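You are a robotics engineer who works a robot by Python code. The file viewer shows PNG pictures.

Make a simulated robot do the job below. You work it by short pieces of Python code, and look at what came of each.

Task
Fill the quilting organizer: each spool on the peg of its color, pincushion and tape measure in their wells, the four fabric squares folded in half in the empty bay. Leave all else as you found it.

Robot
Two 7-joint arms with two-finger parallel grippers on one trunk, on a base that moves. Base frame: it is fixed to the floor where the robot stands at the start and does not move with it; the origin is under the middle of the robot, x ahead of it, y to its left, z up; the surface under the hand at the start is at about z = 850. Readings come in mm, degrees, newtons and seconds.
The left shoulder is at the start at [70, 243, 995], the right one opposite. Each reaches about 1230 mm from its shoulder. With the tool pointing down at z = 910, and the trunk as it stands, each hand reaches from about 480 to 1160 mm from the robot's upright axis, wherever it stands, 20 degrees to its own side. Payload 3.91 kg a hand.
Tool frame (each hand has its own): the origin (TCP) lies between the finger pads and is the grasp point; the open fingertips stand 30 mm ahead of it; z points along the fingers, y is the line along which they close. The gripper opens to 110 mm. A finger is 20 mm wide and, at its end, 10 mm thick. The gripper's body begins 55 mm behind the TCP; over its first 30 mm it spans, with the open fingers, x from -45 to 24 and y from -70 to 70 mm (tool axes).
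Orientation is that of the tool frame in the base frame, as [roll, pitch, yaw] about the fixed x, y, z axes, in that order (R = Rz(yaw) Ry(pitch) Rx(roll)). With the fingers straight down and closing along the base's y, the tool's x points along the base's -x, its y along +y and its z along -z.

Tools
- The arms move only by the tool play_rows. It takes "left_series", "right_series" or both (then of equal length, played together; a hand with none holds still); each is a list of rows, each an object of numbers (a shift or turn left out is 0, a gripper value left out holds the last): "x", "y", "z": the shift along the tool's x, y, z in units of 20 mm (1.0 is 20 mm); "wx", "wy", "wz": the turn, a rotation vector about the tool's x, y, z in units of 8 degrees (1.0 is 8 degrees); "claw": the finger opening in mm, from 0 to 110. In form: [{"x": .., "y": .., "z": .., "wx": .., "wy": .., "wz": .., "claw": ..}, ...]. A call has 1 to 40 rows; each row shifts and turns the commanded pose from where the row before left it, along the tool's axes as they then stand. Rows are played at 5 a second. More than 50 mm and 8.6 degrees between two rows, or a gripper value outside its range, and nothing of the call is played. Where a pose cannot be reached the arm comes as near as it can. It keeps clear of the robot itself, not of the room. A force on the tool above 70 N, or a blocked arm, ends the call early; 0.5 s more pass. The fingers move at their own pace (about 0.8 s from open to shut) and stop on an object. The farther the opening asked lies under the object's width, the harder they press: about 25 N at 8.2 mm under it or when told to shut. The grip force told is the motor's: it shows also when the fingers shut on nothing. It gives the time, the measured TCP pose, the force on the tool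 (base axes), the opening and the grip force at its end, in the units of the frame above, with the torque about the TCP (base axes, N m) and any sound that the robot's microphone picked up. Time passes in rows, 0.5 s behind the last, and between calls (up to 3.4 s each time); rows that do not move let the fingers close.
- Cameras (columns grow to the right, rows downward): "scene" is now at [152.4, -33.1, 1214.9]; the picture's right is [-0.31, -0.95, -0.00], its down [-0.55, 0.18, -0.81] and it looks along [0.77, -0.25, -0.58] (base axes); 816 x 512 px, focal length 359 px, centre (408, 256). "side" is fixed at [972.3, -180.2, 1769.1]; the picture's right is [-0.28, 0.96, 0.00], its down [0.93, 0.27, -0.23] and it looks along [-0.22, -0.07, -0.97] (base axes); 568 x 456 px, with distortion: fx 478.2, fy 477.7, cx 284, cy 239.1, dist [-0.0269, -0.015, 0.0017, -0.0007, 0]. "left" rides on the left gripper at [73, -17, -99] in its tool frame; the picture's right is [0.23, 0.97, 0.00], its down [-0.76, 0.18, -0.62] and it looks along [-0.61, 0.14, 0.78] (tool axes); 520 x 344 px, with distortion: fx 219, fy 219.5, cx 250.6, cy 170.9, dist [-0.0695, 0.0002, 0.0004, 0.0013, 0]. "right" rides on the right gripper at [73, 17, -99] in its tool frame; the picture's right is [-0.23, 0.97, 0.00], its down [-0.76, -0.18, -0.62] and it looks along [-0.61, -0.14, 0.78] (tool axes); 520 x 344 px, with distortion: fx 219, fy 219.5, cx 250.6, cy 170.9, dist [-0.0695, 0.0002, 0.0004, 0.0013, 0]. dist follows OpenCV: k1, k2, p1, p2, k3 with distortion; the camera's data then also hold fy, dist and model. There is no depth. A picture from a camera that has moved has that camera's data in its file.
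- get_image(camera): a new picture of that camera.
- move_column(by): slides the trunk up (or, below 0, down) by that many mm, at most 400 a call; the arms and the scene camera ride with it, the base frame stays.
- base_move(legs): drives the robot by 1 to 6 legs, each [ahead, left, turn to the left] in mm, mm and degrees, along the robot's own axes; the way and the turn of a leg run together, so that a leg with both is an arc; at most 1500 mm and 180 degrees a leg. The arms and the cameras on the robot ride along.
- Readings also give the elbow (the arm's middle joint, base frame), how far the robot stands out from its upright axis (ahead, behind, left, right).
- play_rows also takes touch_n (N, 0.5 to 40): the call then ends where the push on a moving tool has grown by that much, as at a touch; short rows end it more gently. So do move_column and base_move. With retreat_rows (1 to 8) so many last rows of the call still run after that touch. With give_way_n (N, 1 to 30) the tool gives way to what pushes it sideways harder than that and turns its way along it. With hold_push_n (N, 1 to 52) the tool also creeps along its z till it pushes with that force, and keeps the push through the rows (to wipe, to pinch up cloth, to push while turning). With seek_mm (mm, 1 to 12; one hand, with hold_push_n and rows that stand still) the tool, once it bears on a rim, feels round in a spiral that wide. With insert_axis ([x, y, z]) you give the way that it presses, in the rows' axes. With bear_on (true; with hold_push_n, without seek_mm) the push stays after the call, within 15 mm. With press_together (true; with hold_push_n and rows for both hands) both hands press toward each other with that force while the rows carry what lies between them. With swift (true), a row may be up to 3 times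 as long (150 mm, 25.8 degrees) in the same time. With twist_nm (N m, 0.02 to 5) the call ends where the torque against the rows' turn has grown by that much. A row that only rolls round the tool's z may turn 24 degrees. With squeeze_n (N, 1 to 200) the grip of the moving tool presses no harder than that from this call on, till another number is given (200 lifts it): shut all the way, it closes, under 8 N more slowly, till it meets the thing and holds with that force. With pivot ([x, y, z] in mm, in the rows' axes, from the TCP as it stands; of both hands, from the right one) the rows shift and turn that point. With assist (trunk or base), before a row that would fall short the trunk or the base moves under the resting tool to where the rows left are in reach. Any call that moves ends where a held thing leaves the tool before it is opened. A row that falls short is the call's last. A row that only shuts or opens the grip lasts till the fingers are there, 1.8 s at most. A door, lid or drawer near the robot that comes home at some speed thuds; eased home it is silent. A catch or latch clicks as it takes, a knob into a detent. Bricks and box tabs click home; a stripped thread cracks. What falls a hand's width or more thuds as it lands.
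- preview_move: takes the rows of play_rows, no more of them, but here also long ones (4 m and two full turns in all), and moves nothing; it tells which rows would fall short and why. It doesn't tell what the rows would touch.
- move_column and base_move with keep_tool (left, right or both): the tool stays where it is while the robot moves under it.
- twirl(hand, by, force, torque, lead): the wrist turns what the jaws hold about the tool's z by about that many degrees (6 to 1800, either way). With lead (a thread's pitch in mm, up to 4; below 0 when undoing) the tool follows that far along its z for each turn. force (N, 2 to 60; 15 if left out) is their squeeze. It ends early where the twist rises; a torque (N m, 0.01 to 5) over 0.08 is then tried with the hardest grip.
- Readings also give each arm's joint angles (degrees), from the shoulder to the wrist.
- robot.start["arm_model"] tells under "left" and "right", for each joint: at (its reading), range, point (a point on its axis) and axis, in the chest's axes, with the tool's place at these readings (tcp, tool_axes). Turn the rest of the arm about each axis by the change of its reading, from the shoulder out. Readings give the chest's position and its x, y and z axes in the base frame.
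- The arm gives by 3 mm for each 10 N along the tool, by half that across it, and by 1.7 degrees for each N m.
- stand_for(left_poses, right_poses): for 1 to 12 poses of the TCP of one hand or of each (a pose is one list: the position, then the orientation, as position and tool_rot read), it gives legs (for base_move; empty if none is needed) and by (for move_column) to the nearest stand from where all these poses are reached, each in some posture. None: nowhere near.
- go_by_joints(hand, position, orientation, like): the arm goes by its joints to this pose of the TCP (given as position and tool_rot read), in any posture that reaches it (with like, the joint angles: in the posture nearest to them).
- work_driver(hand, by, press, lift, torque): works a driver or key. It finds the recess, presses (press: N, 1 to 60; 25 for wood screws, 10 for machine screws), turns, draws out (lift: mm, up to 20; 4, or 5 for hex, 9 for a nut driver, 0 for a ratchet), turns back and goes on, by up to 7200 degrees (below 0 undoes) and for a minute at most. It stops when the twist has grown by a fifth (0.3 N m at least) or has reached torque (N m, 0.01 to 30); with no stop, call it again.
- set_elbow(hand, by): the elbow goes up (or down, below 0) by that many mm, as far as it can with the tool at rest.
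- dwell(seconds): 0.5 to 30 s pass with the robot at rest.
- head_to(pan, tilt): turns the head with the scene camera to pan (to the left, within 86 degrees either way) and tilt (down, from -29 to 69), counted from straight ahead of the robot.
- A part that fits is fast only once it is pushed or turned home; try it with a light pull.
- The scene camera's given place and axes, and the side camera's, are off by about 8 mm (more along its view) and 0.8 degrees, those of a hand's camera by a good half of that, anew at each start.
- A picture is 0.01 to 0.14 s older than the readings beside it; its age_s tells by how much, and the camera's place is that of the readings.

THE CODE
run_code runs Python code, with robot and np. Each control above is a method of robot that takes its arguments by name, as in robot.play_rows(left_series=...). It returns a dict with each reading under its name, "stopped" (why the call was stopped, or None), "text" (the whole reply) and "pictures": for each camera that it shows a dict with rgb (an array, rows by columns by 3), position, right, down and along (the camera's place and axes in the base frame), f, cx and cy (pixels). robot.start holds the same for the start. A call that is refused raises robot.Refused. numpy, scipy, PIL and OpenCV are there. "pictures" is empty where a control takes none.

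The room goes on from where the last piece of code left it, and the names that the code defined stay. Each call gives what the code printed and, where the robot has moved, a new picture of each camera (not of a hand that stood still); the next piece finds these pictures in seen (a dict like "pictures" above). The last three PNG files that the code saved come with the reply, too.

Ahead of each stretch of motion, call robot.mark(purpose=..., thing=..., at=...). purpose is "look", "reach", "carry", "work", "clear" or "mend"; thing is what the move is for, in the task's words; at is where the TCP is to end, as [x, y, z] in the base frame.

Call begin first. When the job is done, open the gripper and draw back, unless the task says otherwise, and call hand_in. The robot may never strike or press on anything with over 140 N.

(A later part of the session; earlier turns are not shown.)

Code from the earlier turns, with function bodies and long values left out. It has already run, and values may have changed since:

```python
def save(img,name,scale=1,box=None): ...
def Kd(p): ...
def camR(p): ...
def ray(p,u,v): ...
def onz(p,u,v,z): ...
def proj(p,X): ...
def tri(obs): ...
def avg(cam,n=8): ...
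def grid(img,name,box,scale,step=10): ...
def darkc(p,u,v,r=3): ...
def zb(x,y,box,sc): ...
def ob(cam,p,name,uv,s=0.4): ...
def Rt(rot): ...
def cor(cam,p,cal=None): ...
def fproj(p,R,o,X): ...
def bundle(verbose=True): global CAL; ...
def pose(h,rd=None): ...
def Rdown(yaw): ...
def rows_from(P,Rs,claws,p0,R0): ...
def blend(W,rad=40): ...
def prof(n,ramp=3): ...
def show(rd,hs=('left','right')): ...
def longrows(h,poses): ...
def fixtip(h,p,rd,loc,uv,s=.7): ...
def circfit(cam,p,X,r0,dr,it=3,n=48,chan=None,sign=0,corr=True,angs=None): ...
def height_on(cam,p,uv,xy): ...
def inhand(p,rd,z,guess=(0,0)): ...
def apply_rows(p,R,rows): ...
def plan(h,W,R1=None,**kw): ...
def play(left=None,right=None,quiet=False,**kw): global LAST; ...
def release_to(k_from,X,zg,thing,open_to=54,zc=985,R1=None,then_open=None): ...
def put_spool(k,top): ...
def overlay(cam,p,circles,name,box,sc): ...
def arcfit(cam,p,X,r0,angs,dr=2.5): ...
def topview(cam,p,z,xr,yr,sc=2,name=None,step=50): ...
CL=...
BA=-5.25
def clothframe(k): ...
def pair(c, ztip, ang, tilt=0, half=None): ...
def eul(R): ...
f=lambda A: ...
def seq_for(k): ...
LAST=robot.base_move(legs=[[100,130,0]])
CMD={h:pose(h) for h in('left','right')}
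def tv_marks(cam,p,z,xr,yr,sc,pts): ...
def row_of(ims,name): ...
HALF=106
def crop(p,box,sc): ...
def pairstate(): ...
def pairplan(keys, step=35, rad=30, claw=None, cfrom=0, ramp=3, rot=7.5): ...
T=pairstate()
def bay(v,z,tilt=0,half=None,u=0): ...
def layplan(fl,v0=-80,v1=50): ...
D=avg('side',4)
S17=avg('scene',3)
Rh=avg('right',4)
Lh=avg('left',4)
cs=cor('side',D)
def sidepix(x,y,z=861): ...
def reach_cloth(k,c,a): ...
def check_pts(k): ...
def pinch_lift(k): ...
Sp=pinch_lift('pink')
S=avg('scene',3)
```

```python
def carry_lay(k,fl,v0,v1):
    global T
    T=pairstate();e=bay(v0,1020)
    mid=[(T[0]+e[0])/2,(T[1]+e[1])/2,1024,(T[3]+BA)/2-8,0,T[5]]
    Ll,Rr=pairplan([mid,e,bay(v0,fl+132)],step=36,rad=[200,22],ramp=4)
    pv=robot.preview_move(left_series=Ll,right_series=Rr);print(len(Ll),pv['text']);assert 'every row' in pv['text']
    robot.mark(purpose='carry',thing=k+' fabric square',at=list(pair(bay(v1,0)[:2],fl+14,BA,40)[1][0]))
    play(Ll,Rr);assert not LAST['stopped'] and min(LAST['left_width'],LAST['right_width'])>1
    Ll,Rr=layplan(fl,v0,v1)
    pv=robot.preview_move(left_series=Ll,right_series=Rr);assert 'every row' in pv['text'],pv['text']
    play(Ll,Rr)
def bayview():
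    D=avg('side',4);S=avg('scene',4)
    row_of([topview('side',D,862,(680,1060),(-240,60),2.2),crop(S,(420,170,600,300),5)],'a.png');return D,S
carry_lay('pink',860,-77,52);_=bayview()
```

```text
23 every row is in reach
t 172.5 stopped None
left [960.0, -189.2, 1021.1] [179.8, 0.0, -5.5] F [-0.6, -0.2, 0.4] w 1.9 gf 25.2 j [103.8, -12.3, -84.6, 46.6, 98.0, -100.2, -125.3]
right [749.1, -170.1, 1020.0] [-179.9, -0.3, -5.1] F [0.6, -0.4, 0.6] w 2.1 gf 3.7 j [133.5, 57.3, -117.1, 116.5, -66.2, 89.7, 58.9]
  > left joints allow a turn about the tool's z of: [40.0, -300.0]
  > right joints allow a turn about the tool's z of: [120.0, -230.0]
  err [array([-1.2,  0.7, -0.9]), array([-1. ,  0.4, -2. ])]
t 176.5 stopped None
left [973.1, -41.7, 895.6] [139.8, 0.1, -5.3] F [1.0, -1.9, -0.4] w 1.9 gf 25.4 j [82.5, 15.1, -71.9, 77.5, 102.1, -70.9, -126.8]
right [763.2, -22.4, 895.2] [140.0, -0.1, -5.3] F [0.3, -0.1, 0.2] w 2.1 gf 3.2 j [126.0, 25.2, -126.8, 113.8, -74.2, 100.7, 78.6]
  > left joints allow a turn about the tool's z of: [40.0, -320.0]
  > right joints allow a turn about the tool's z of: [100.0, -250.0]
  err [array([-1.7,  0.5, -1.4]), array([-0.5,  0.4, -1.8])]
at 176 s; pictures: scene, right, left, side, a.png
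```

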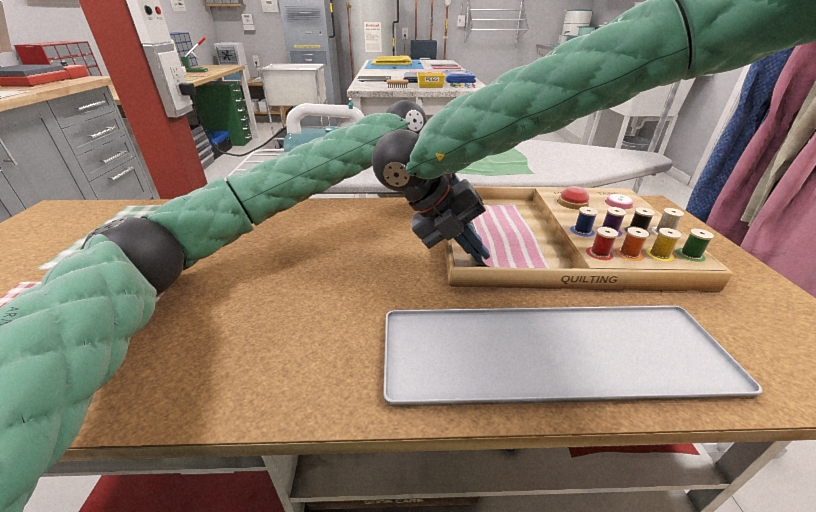

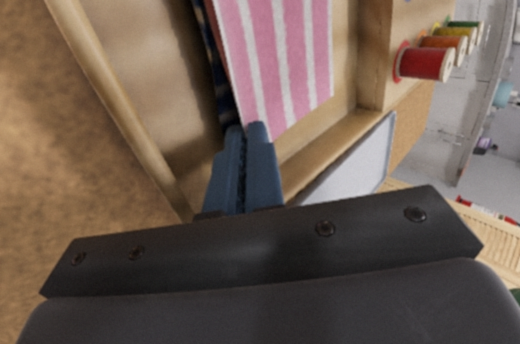

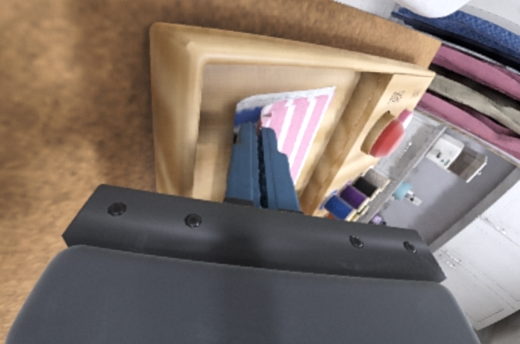

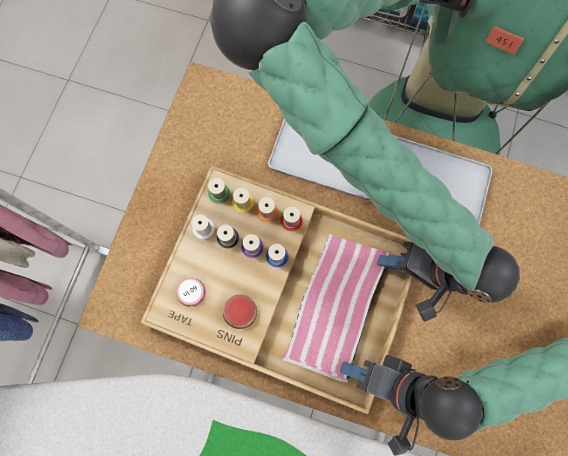

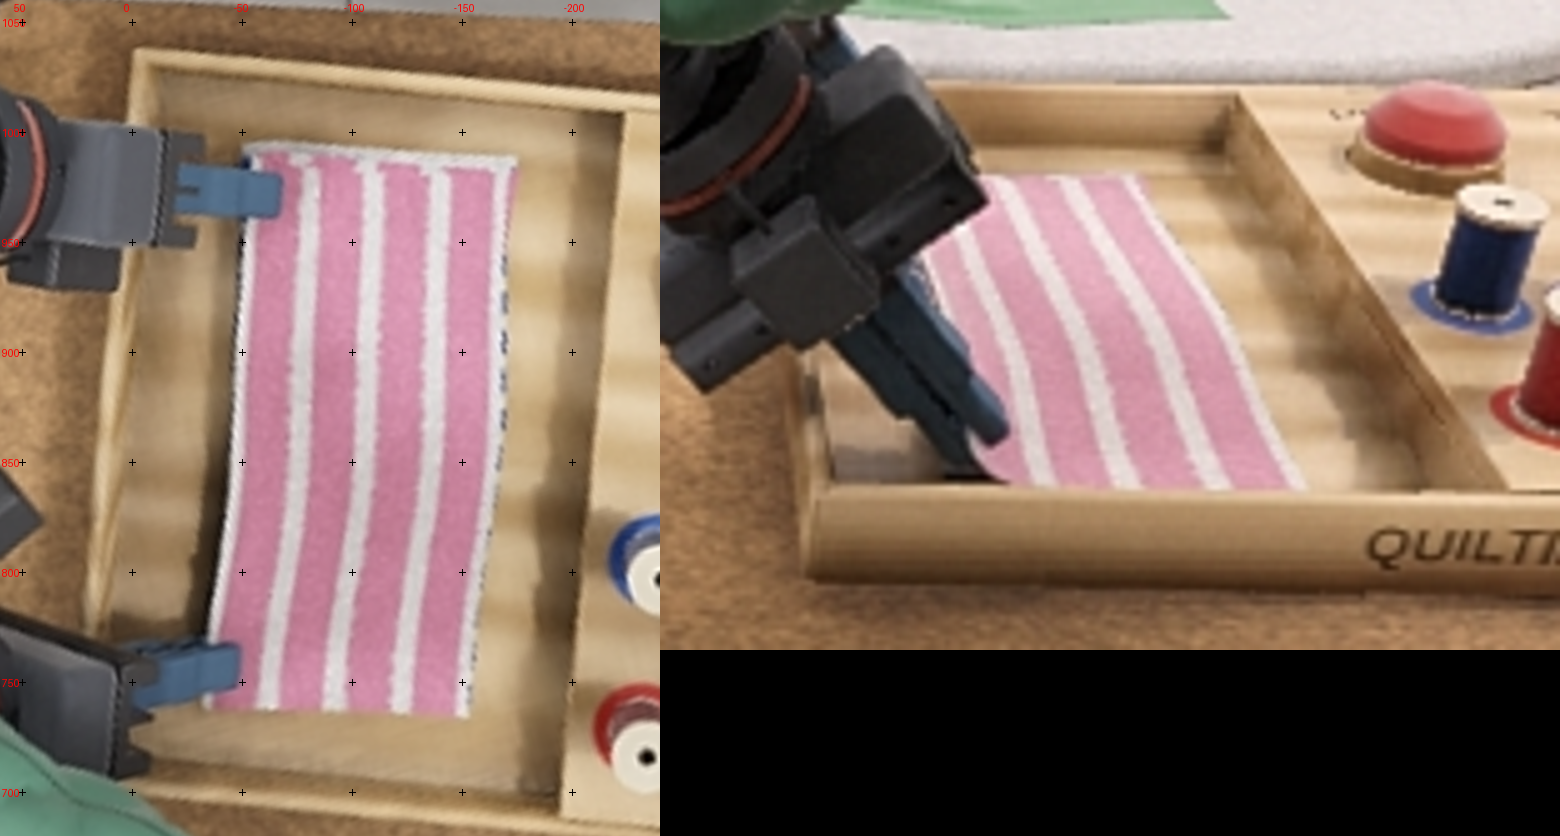

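```python
def let_go(k,fl,v1):
    robot.mark(purpose='clear',thing=k+' fabric square',at=list(pair(bay(v1+50,0)[:2],fl+72,BA,40)[1][0]))
    play([dict(claw=14)],[dict(claw=14)],quiet=True)
    Ll,Rr=pairplan([bay(v1+16,fl+24,40),bay(v1+50,fl+72,40)],step=18,rad=8,ramp=2)
    play(Ll,Rr,quiet=True)
let_go('pink',860,52)
assert max(abs(LAST['left_gripper_force']),abs(LAST['right_gripper_force']))<1
D=avg('side',4);S=avg('scene',4)
row_of([topview('side',D,862,(680,1060),(-240,60),2.2),crop(S,(420,170,600,300),5)],'b.png')
reach_cloth('red',[642.5,609],86.35)
check_pts('red')
```

```text
27 every row is in reach
t 185.0 stopped None
left [649.0, 716.6, 881.3] [179.8, 0.1, 86.4] F [1.0, 0.8, 2.5] w 39.8 gf 0.1 j [87.6, 91.4, -77.6, 120.0, 94.6, -98.3, -64.7]
right [636.6, 505.1, 881.2] [180.0, 0.0, 86.2] F [0.5, 1.3, 2.4] w 40.0 gf 0.0 j [108.1, -8.3, -96.7, 93.6, -73.0, 79.7, 13.3]
  > left joints allow a turn about the tool's z of: [100.0, -230.0]
  > right joints allow a turn about the tool's z of: [170.0, -180.0]
  err [array([-0.7,  1.8, -1.7]), array([ 0.3,  1.9, -1.8])]
at 185 s; pictures: scene, right, left, side, b.png, a.png
```

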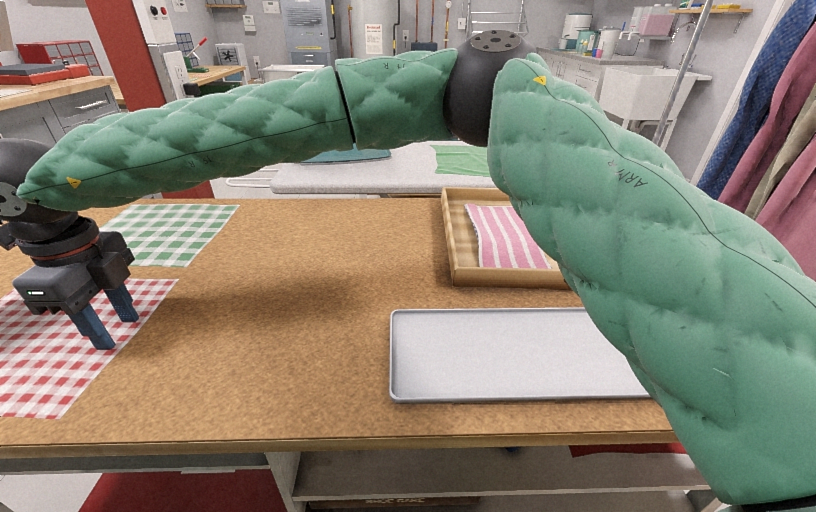

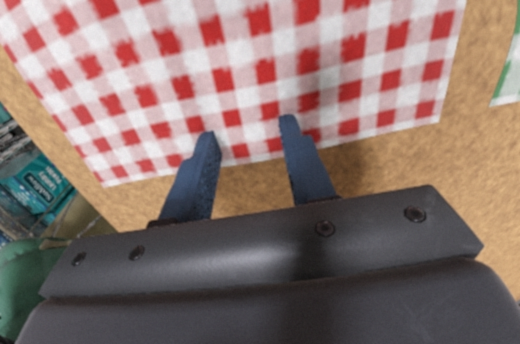

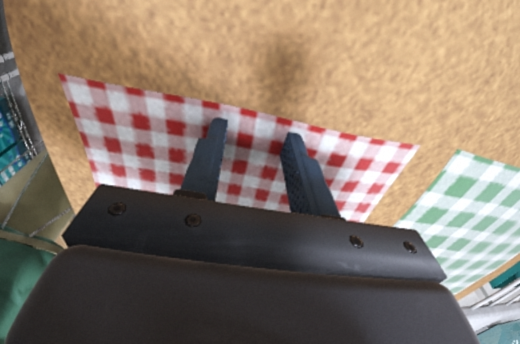

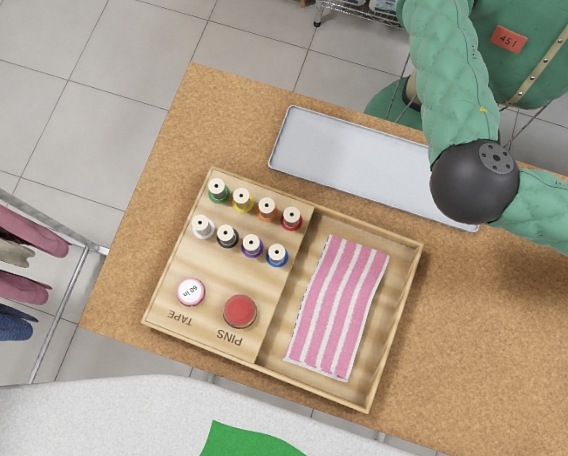

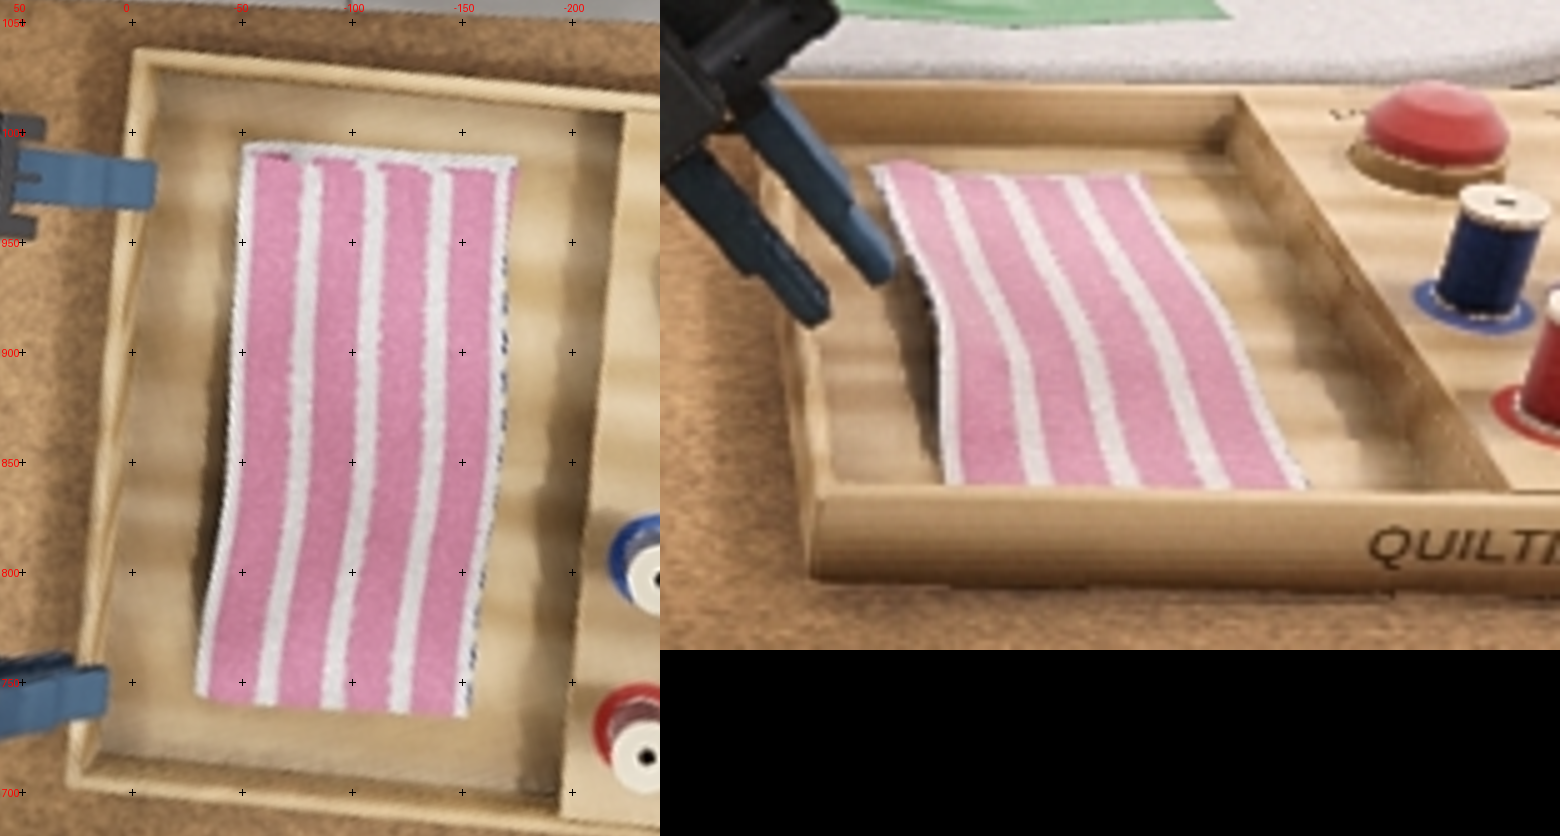

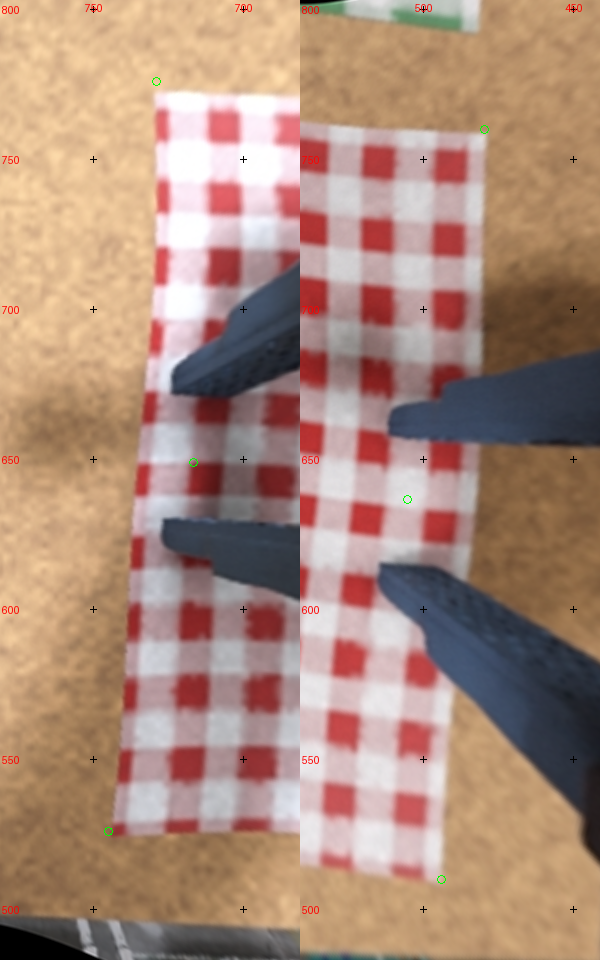

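```python
Sp=pinch_lift('red');S=avg('scene',3)
row_of([crop(Sp,(0,200,230,430),3),crop(S,(0,110,230,340),3)],'b.png')
```

```text
t 191.1 stopped None
left [649.1, 716.4, 881.2] [-180.0, 0.2, 86.3] F [-0.9, 0.2, 5.0] w 2.2 gf 3.6 j [87.5, 91.3, -77.6, 119.8, 94.8, -98.3, -64.9]
right [636.6, 505.0, 881.2] [-179.9, 0.1, 86.2] F [-2.7, -1.2, 8.0] w 1.9 gf 8.7 j [107.9, -8.4, -96.7, 93.4, -72.9, 79.8, 13.1]
  > left joints allow a turn about the tool's z of: [100.0, -230.0]
  > right joints allow a turn about the tool's z of: [170.0, -180.0]
  err [array([0., 0., 0.]), array([0., 0., 0.])]
t 194.3 stopped None
left [649.2, 714.7, 1033.1] [-179.9, -0.2, 86.8] F [0.2, -0.3, 0.2] w 2.1 gf 2.7 j [93.9, 85.9, -66.1, 114.9, 102.0, -114.9, -61.7]
right [636.6, 503.1, 1032.6] [179.7, 0.1, 86.7] F [0.1, 0.1, 0.1] w 1.9 gf 8.5 j [115.2, -7.3, -88.0, 89.0, -65.8, 89.0, 9.9]
  > left joints allow a turn about the tool's z of: [110.0, -230.0]
  > right joints allow a turn about the tool's z of: [180.0, -180.0]
  err [array([ 0.1, -1.6, -1.9]), array([ 0.1, -1.9, -2.4])]
at 194 s; pictures: scene, right, left, side, b.png
```

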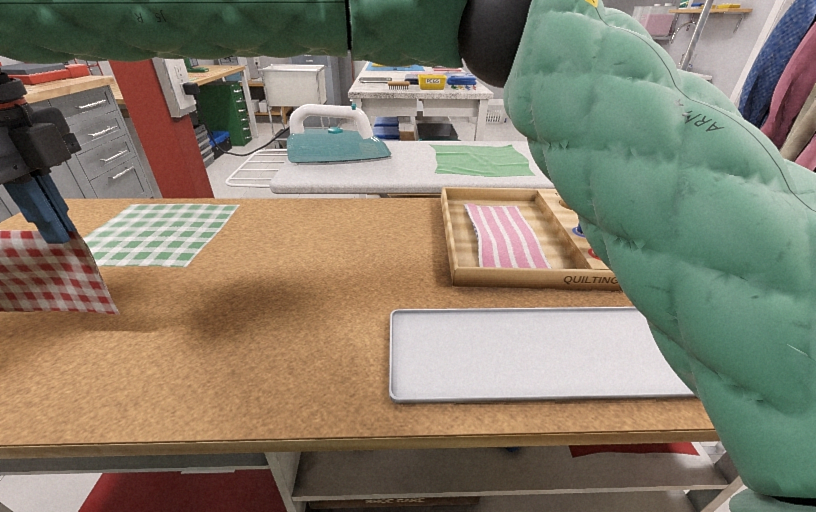

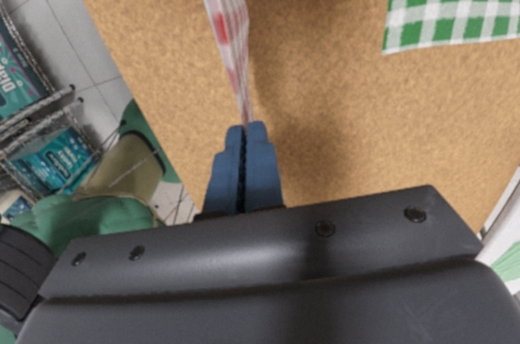

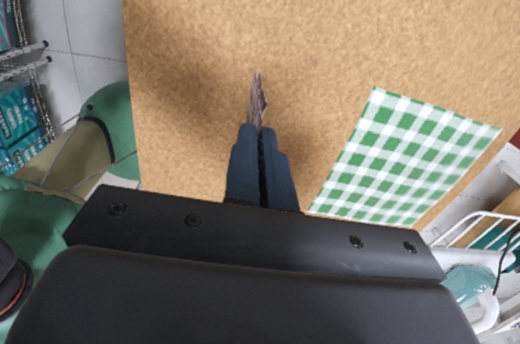

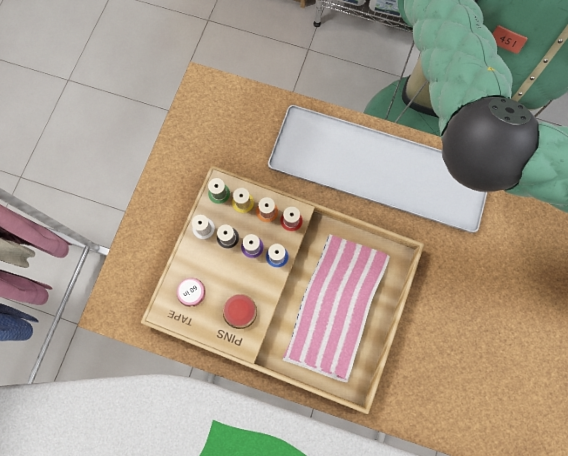

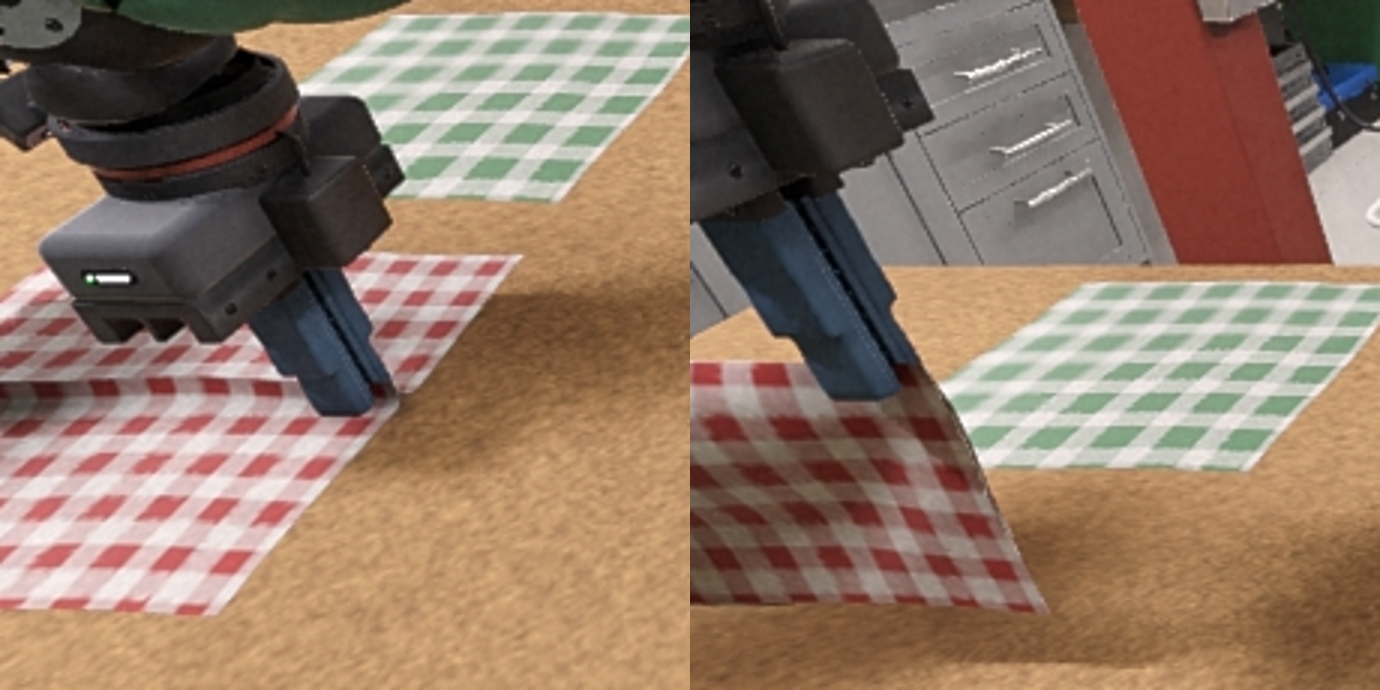

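```python
Lh=avg('left',4);Rh=avg('right',4)
tv_marks('left',Lh,849,(770,1090),(450,760),2.8,list(CL['green'].values())).save('b.png')
carry_lay('red',862.5,-75,54);_=bayview()
```

```text
32 every row is in reach
t 201.9 stopped None
left [962.0, -188.0, 1020.9] [-179.9, 0.1, -5.2] F [-0.3, 0.5, 0.2] w 2.1 gf 1.8 j [103.3, -12.5, -83.7, 46.3, 96.8, -100.9, -125.2]
right [751.4, -169.8, 1022.2] [180.0, -0.4, -5.3] F [0.3, -0.4, 0.0] w 1.9 gf 8.6 j [125.2, 58.9, -106.7, 116.2, -69.0, 94.4, 60.9]
  > left joints allow a turn about the tool's z of: [40.0, -300.0]
  > right joints allow a turn about the tool's z of: [120.0, -230.0]
  err [array([ 0.7, -0.1, -3.6]), array([ 1. , -1.3, -2.3])]
t 206.4 stopped None
left [975.9, -41.1, 895.8] [140.1, 0.0, -5.1] F [0.3, -1.7, -0.8] w 2.1 gf 2.7 j [82.3, 14.9, -71.4, 77.1, 101.4, -71.3, -126.8]
right [765.6, -22.0, 896.8] [140.3, -0.2, -5.2] F [-0.2, 0.0, 0.0] w 1.9 gf 8.3 j [122.5, 27.4, -122.3, 113.5, -76.4, 104.6, 79.4]
  > left joints allow a turn about the tool's z of: [40.0, -320.0]
  > right joints allow a turn about the tool's z of: [100.0, -250.0]
  err [array([ 1.1, -0.9, -3.7]), array([ 1.6, -1.2, -2.7])]
at 206 s; pictures: scene, right, left, side, b.png, a.png
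```

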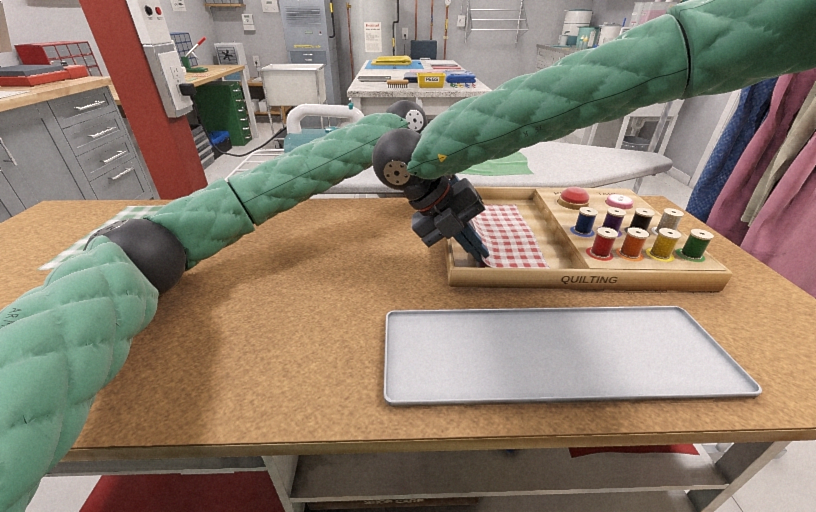

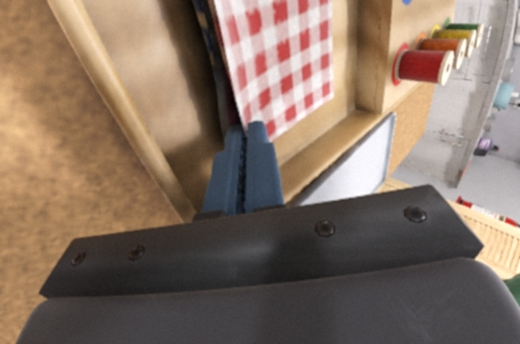

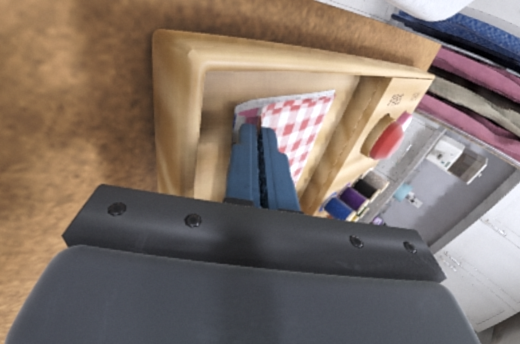

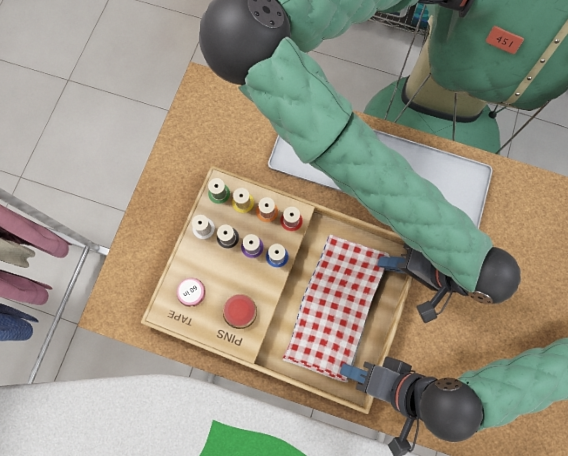

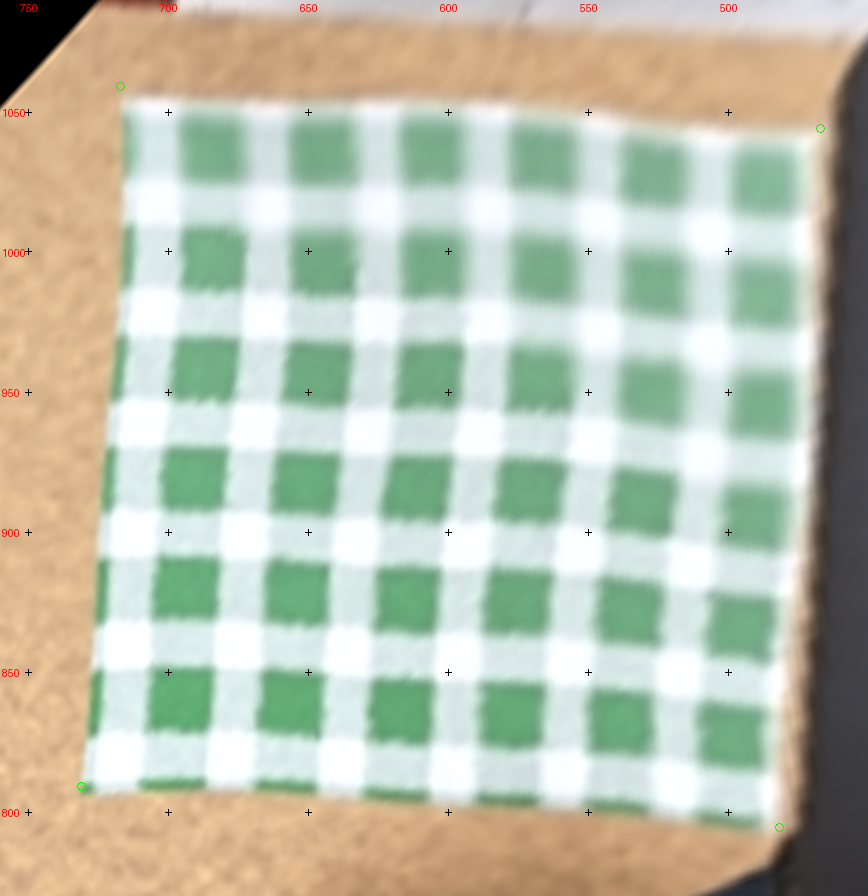

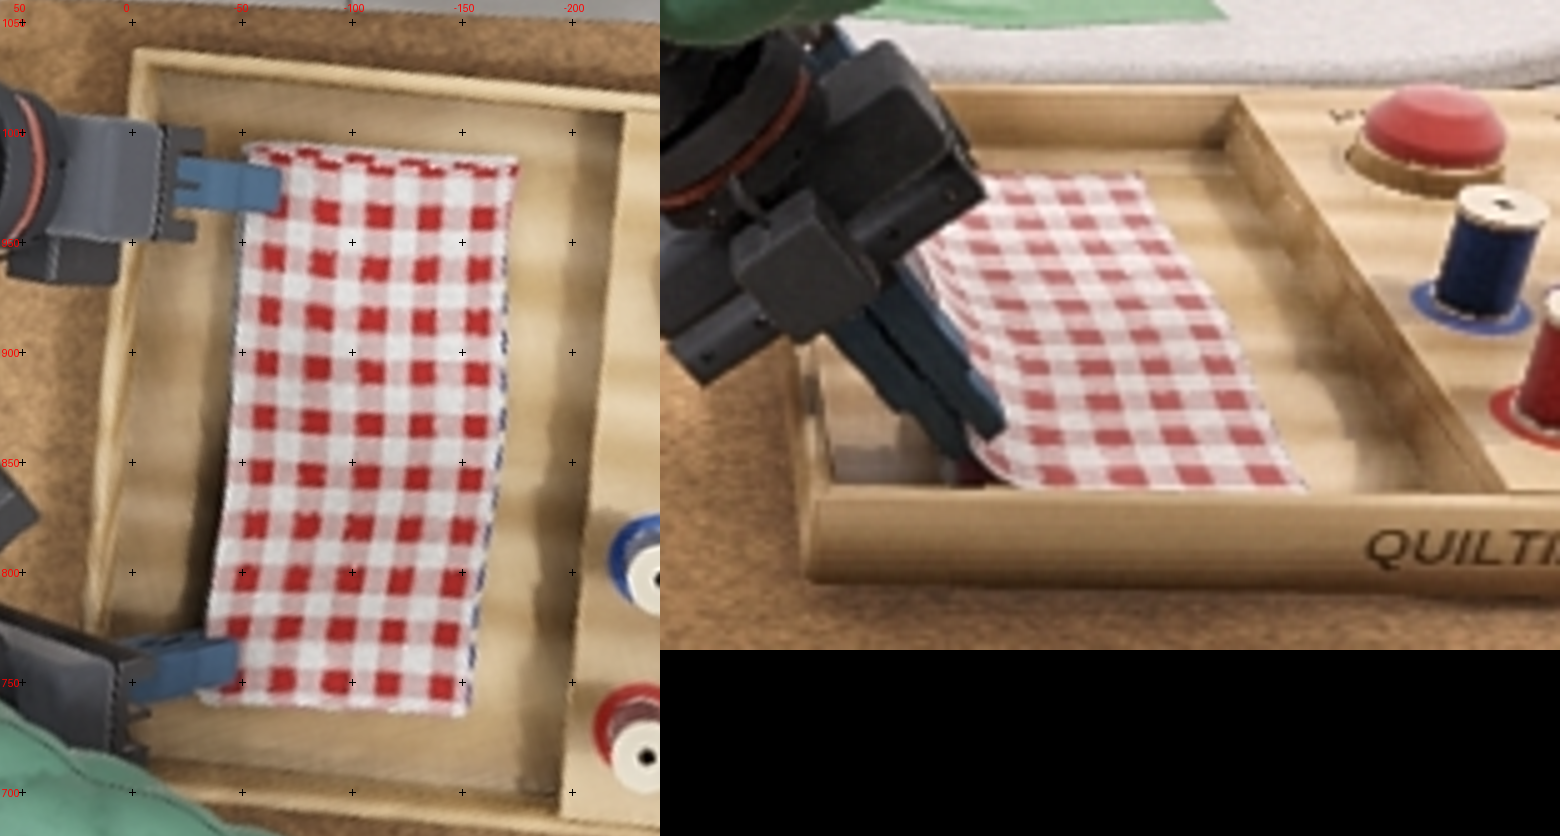

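```python
let_go('red',862.5,54)
assert max(abs(LAST['left_gripper_force']),abs(LAST['right_gripper_force']))<1
D=avg('side',4);S=avg('scene',4)
row_of([topview('side',D,862,(680,1060),(-240,60),2.2),crop(S,(420,170,600,300),5)],'b.png')
CMD={h:pose(h) for h in('left','right')}
CL['green']=dict(nr=(794.5,481.5),fr=(1043.5,467),nl=(806.5,731),fl=(1056,716))
reach_cloth('green',[924.5,597],87.15)
check_pts('green')
```

```text
25 every row is in reach
t 214.8 stopped None
left [932.3, 702.9, 883.3] [180.0, 0.1, 86.7] F [-0.1, -0.2, 0.3] w 40.0 gf 0.0 j [92.6, 62.9, -84.1, 84.0, 89.9, -97.8, -72.2]
right [920.1, 490.5, 881.4] [179.9, 0.1, 87.0] F [-0.1, -0.3, 0.1] w 40.0 gf 0.1 j [101.6, -11.9, -98.7, 56.4, -74.9, 86.7, -19.9]
  > left joints allow a turn about the tool's z of: [90.0, -240.0]
  > right joints allow a turn about the tool's z of: [200.0, -150.0]
  err [array([2. , 0. , 0.3]), array([ 0.4, -0.6, -1.6])]
at 215 s; pictures: scene, right, left, side, b.png, a.png
```

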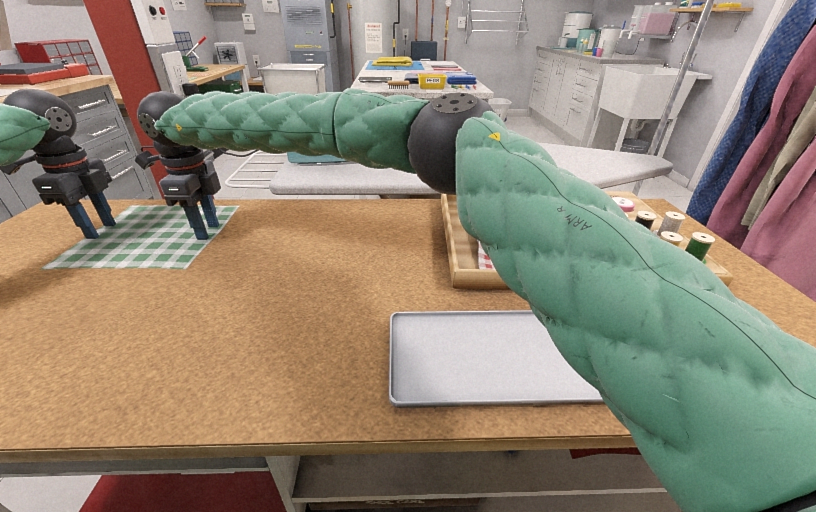

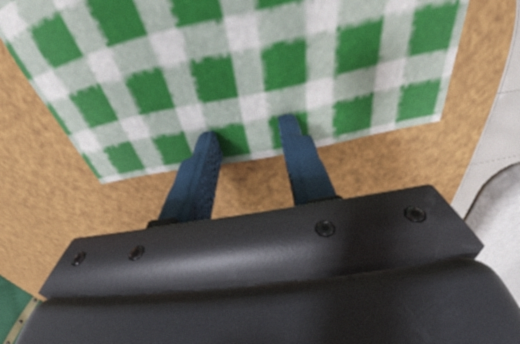

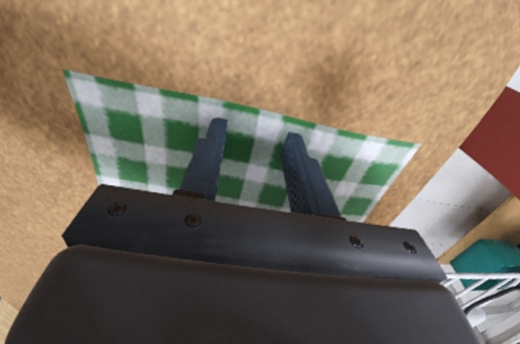

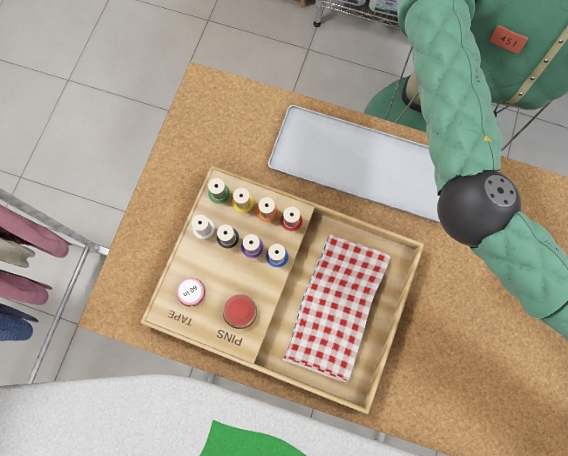

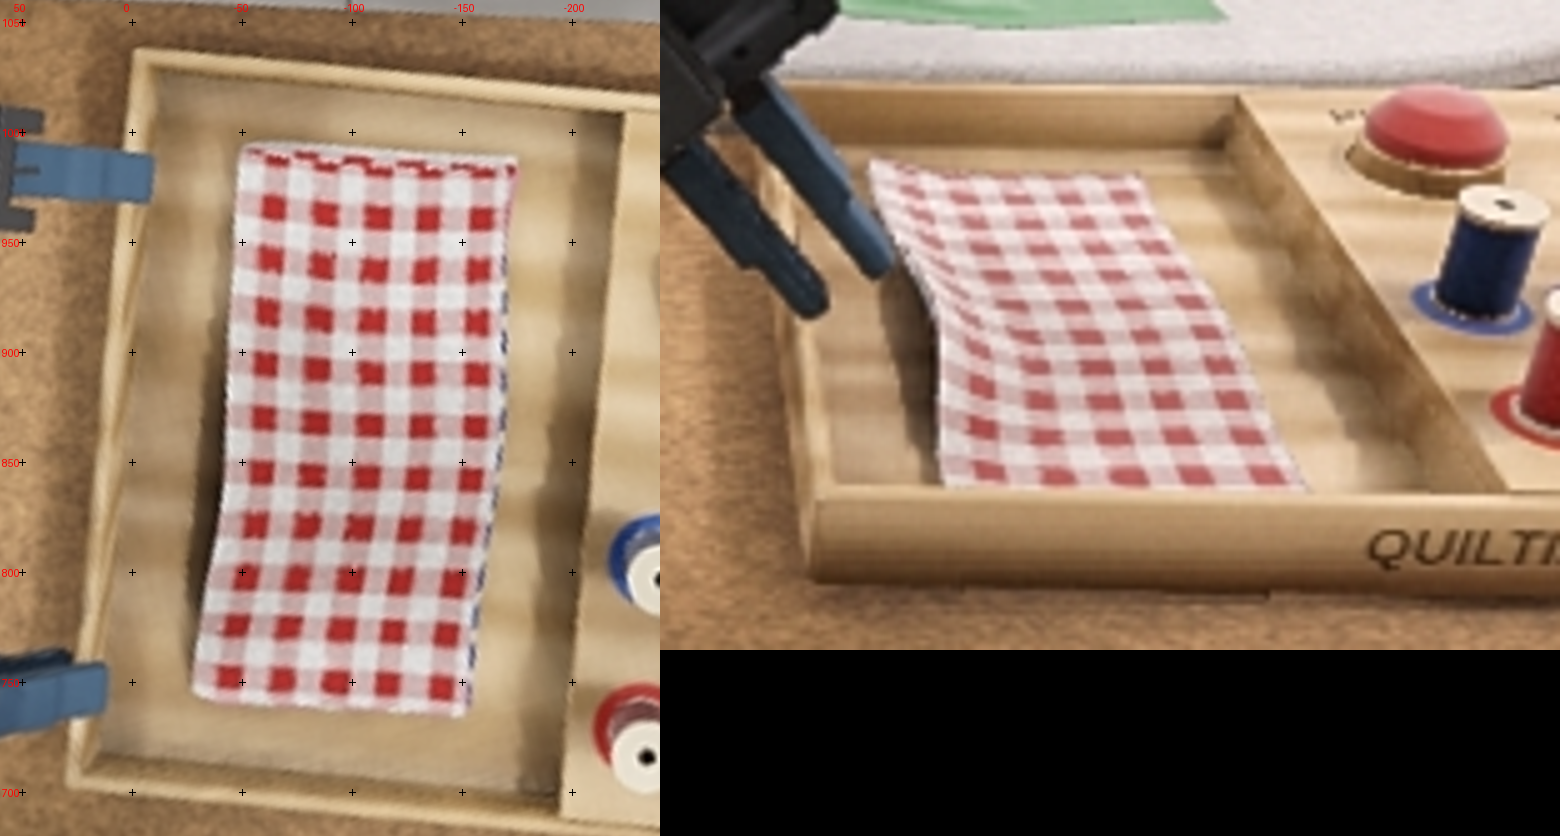

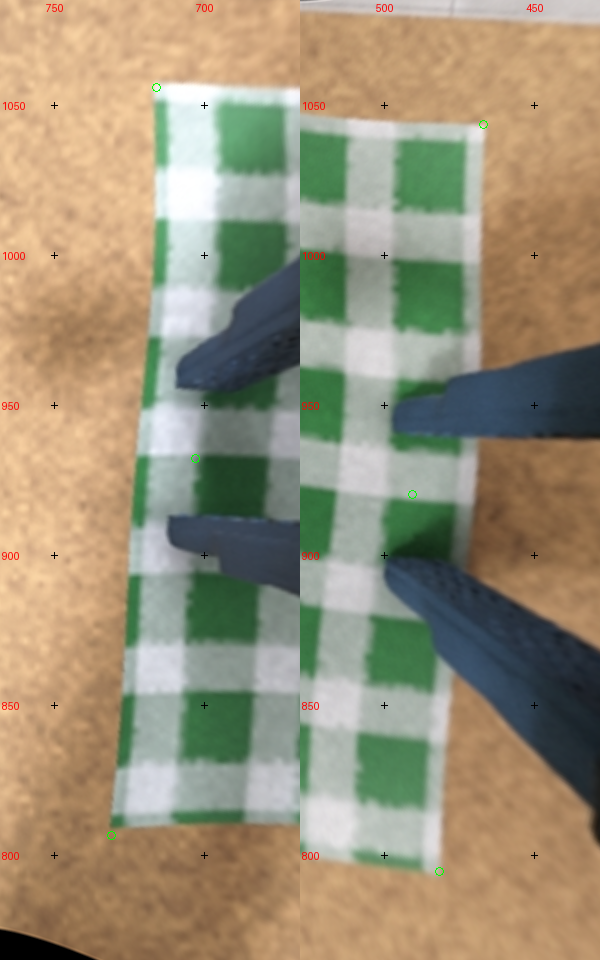

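```python
Sp=pinch_lift('green');S=avg('scene',3)
row_of([crop(Sp,(0,100,250,290),3),crop(S,(0,100,250,290),3)],'b.png')
```

```text
t 220.7 stopped None
left [932.3, 702.5, 881.3] [179.9, 0.2, 86.8] F [0.1, 0.0, 6.8] w 2.2 gf 3.1 j [92.0, 62.9, -83.7, 83.9, 89.8, -97.6, -72.3]
right [920.2, 490.7, 881.2] [-180.0, 0.1, 87.1] F [-0.8, -0.9, 5.0] w 2.1 gf 4.1 j [101.4, -12.1, -98.7, 55.9, -74.9, 86.8, -20.2]
  > left joints allow a turn about the tool's z of: [90.0, -240.0]
  > right joints allow a turn about the tool's z of: [200.0, -150.0]
  err [array([0., 0., 0.]), array([0., 0., 0.])]
t 223.1 stopped None
left [932.3, 702.5, 1032.1] [-180.0, -0.2, 86.8] F [-0.2, 0.0, 0.1] w 2.1 gf 3.1 j [101.6, 59.4, -80.6, 79.0, 91.5, -109.8, -73.1]
right [919.9, 491.3, 1031.8] [-179.9, 0.1, 87.1] F [-0.2, -0.3, -0.2] w 2.1 gf 4.7 j [109.6, -13.9, -93.2, 49.1, -70.8, 96.0, -23.4]
  > left joints allow a turn about the tool's z of: [90.0, -240.0]
  > right joints allow a turn about the tool's z of: [200.0, -140.0]
  err [array([-0. ,  0.1, -2.9]), array([-0.3,  0.7, -3.2])]
at 223 s; pictures: scene, right, left, side, b.png
```

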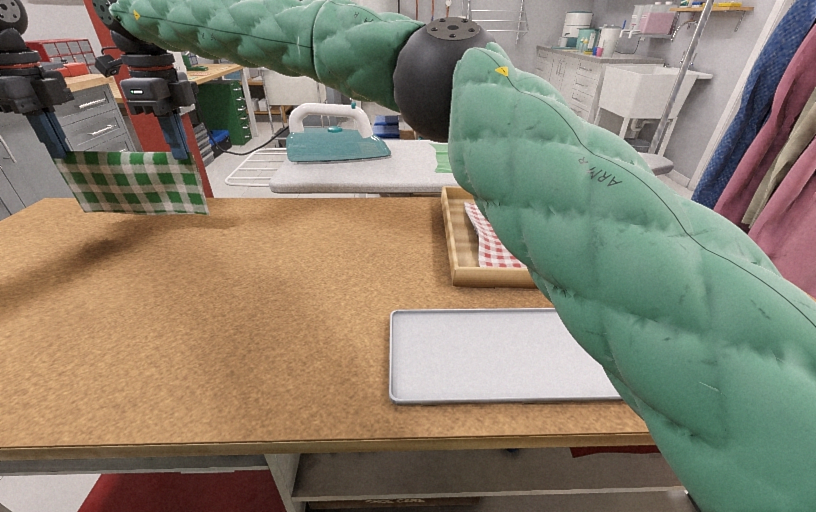

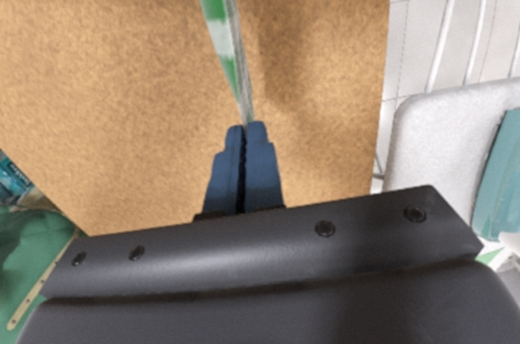

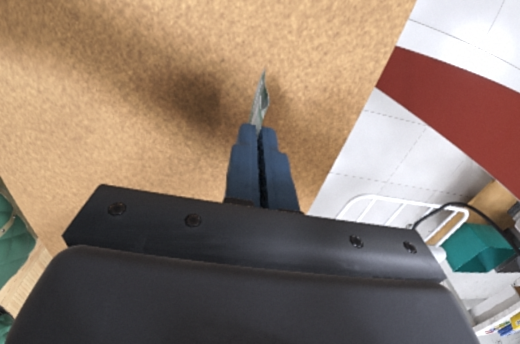

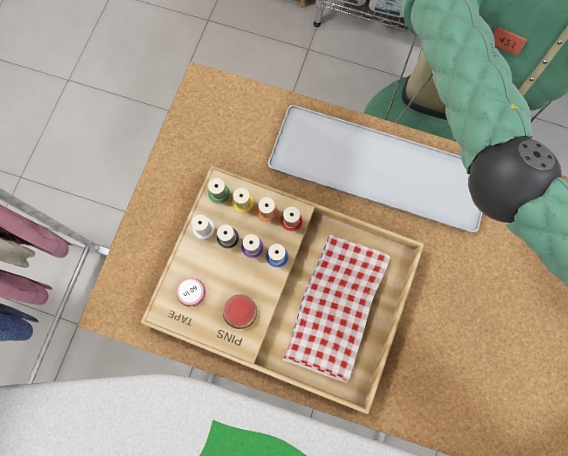

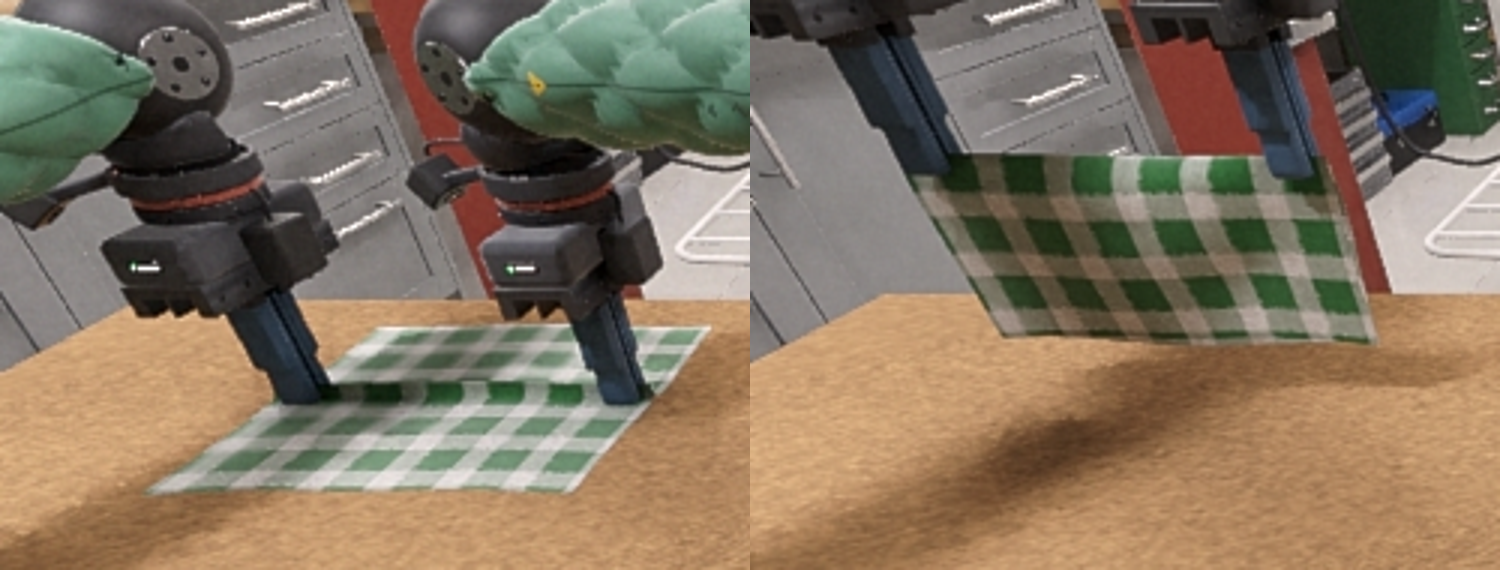

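```python
carry_lay('green',865,-69,60);_=bayview()
```

```text
30 every row is in reach
t 230.6 stopped None
left [964.9, -181.1, 1019.6] [-179.8, 0.1, -5.3] F [-1.6, 0.2, -0.2] w 2.1 gf 2.2 j [102.8, -11.9, -82.9, 46.7, 95.8, -101.4, -125.4]
right [751.3, -161.9, 1025.2] [179.8, 0.0, -4.9] F [1.5, -0.3, 0.0] w 2.1 gf 4.5 j [124.7, 58.1, -105.6, 116.0, -68.5, 95.1, 61.3]
  > left joints allow a turn about the tool's z of: [40.0, -300.0]
  > right joints allow a turn about the tool's z of: [110.0, -230.0]
  err [array([0., 0., 0.]), array([ 0.5,  0.6, -1.8])]
t 234.5 stopped None
left [974.9, -34.3, 902.2] [139.9, -0.1, -4.8] F [0.8, -1.8, -0.5] w 2.1 gf 2.5 j [81.7, 15.4, -69.9, 77.9, 100.5, -72.2, -126.2]
right [765.1, -14.9, 899.9] [140.1, 0.0, -5.4] F [0.0, -0.1, -0.1] w 2.1 gf 4.6 j [122.5, 26.8, -121.9, 113.1, -75.6, 104.9, 79.6]
  > left joints allow a turn about the tool's z of: [40.0, -320.0]
  > right joints allow a turn about the tool's z of: [100.0, -250.0]
  err [array([-0.7, -0. ,  0.2]), array([ 0.7, -0.1, -2.1])]
at 234 s; pictures: scene, right, left, side, a.png
```

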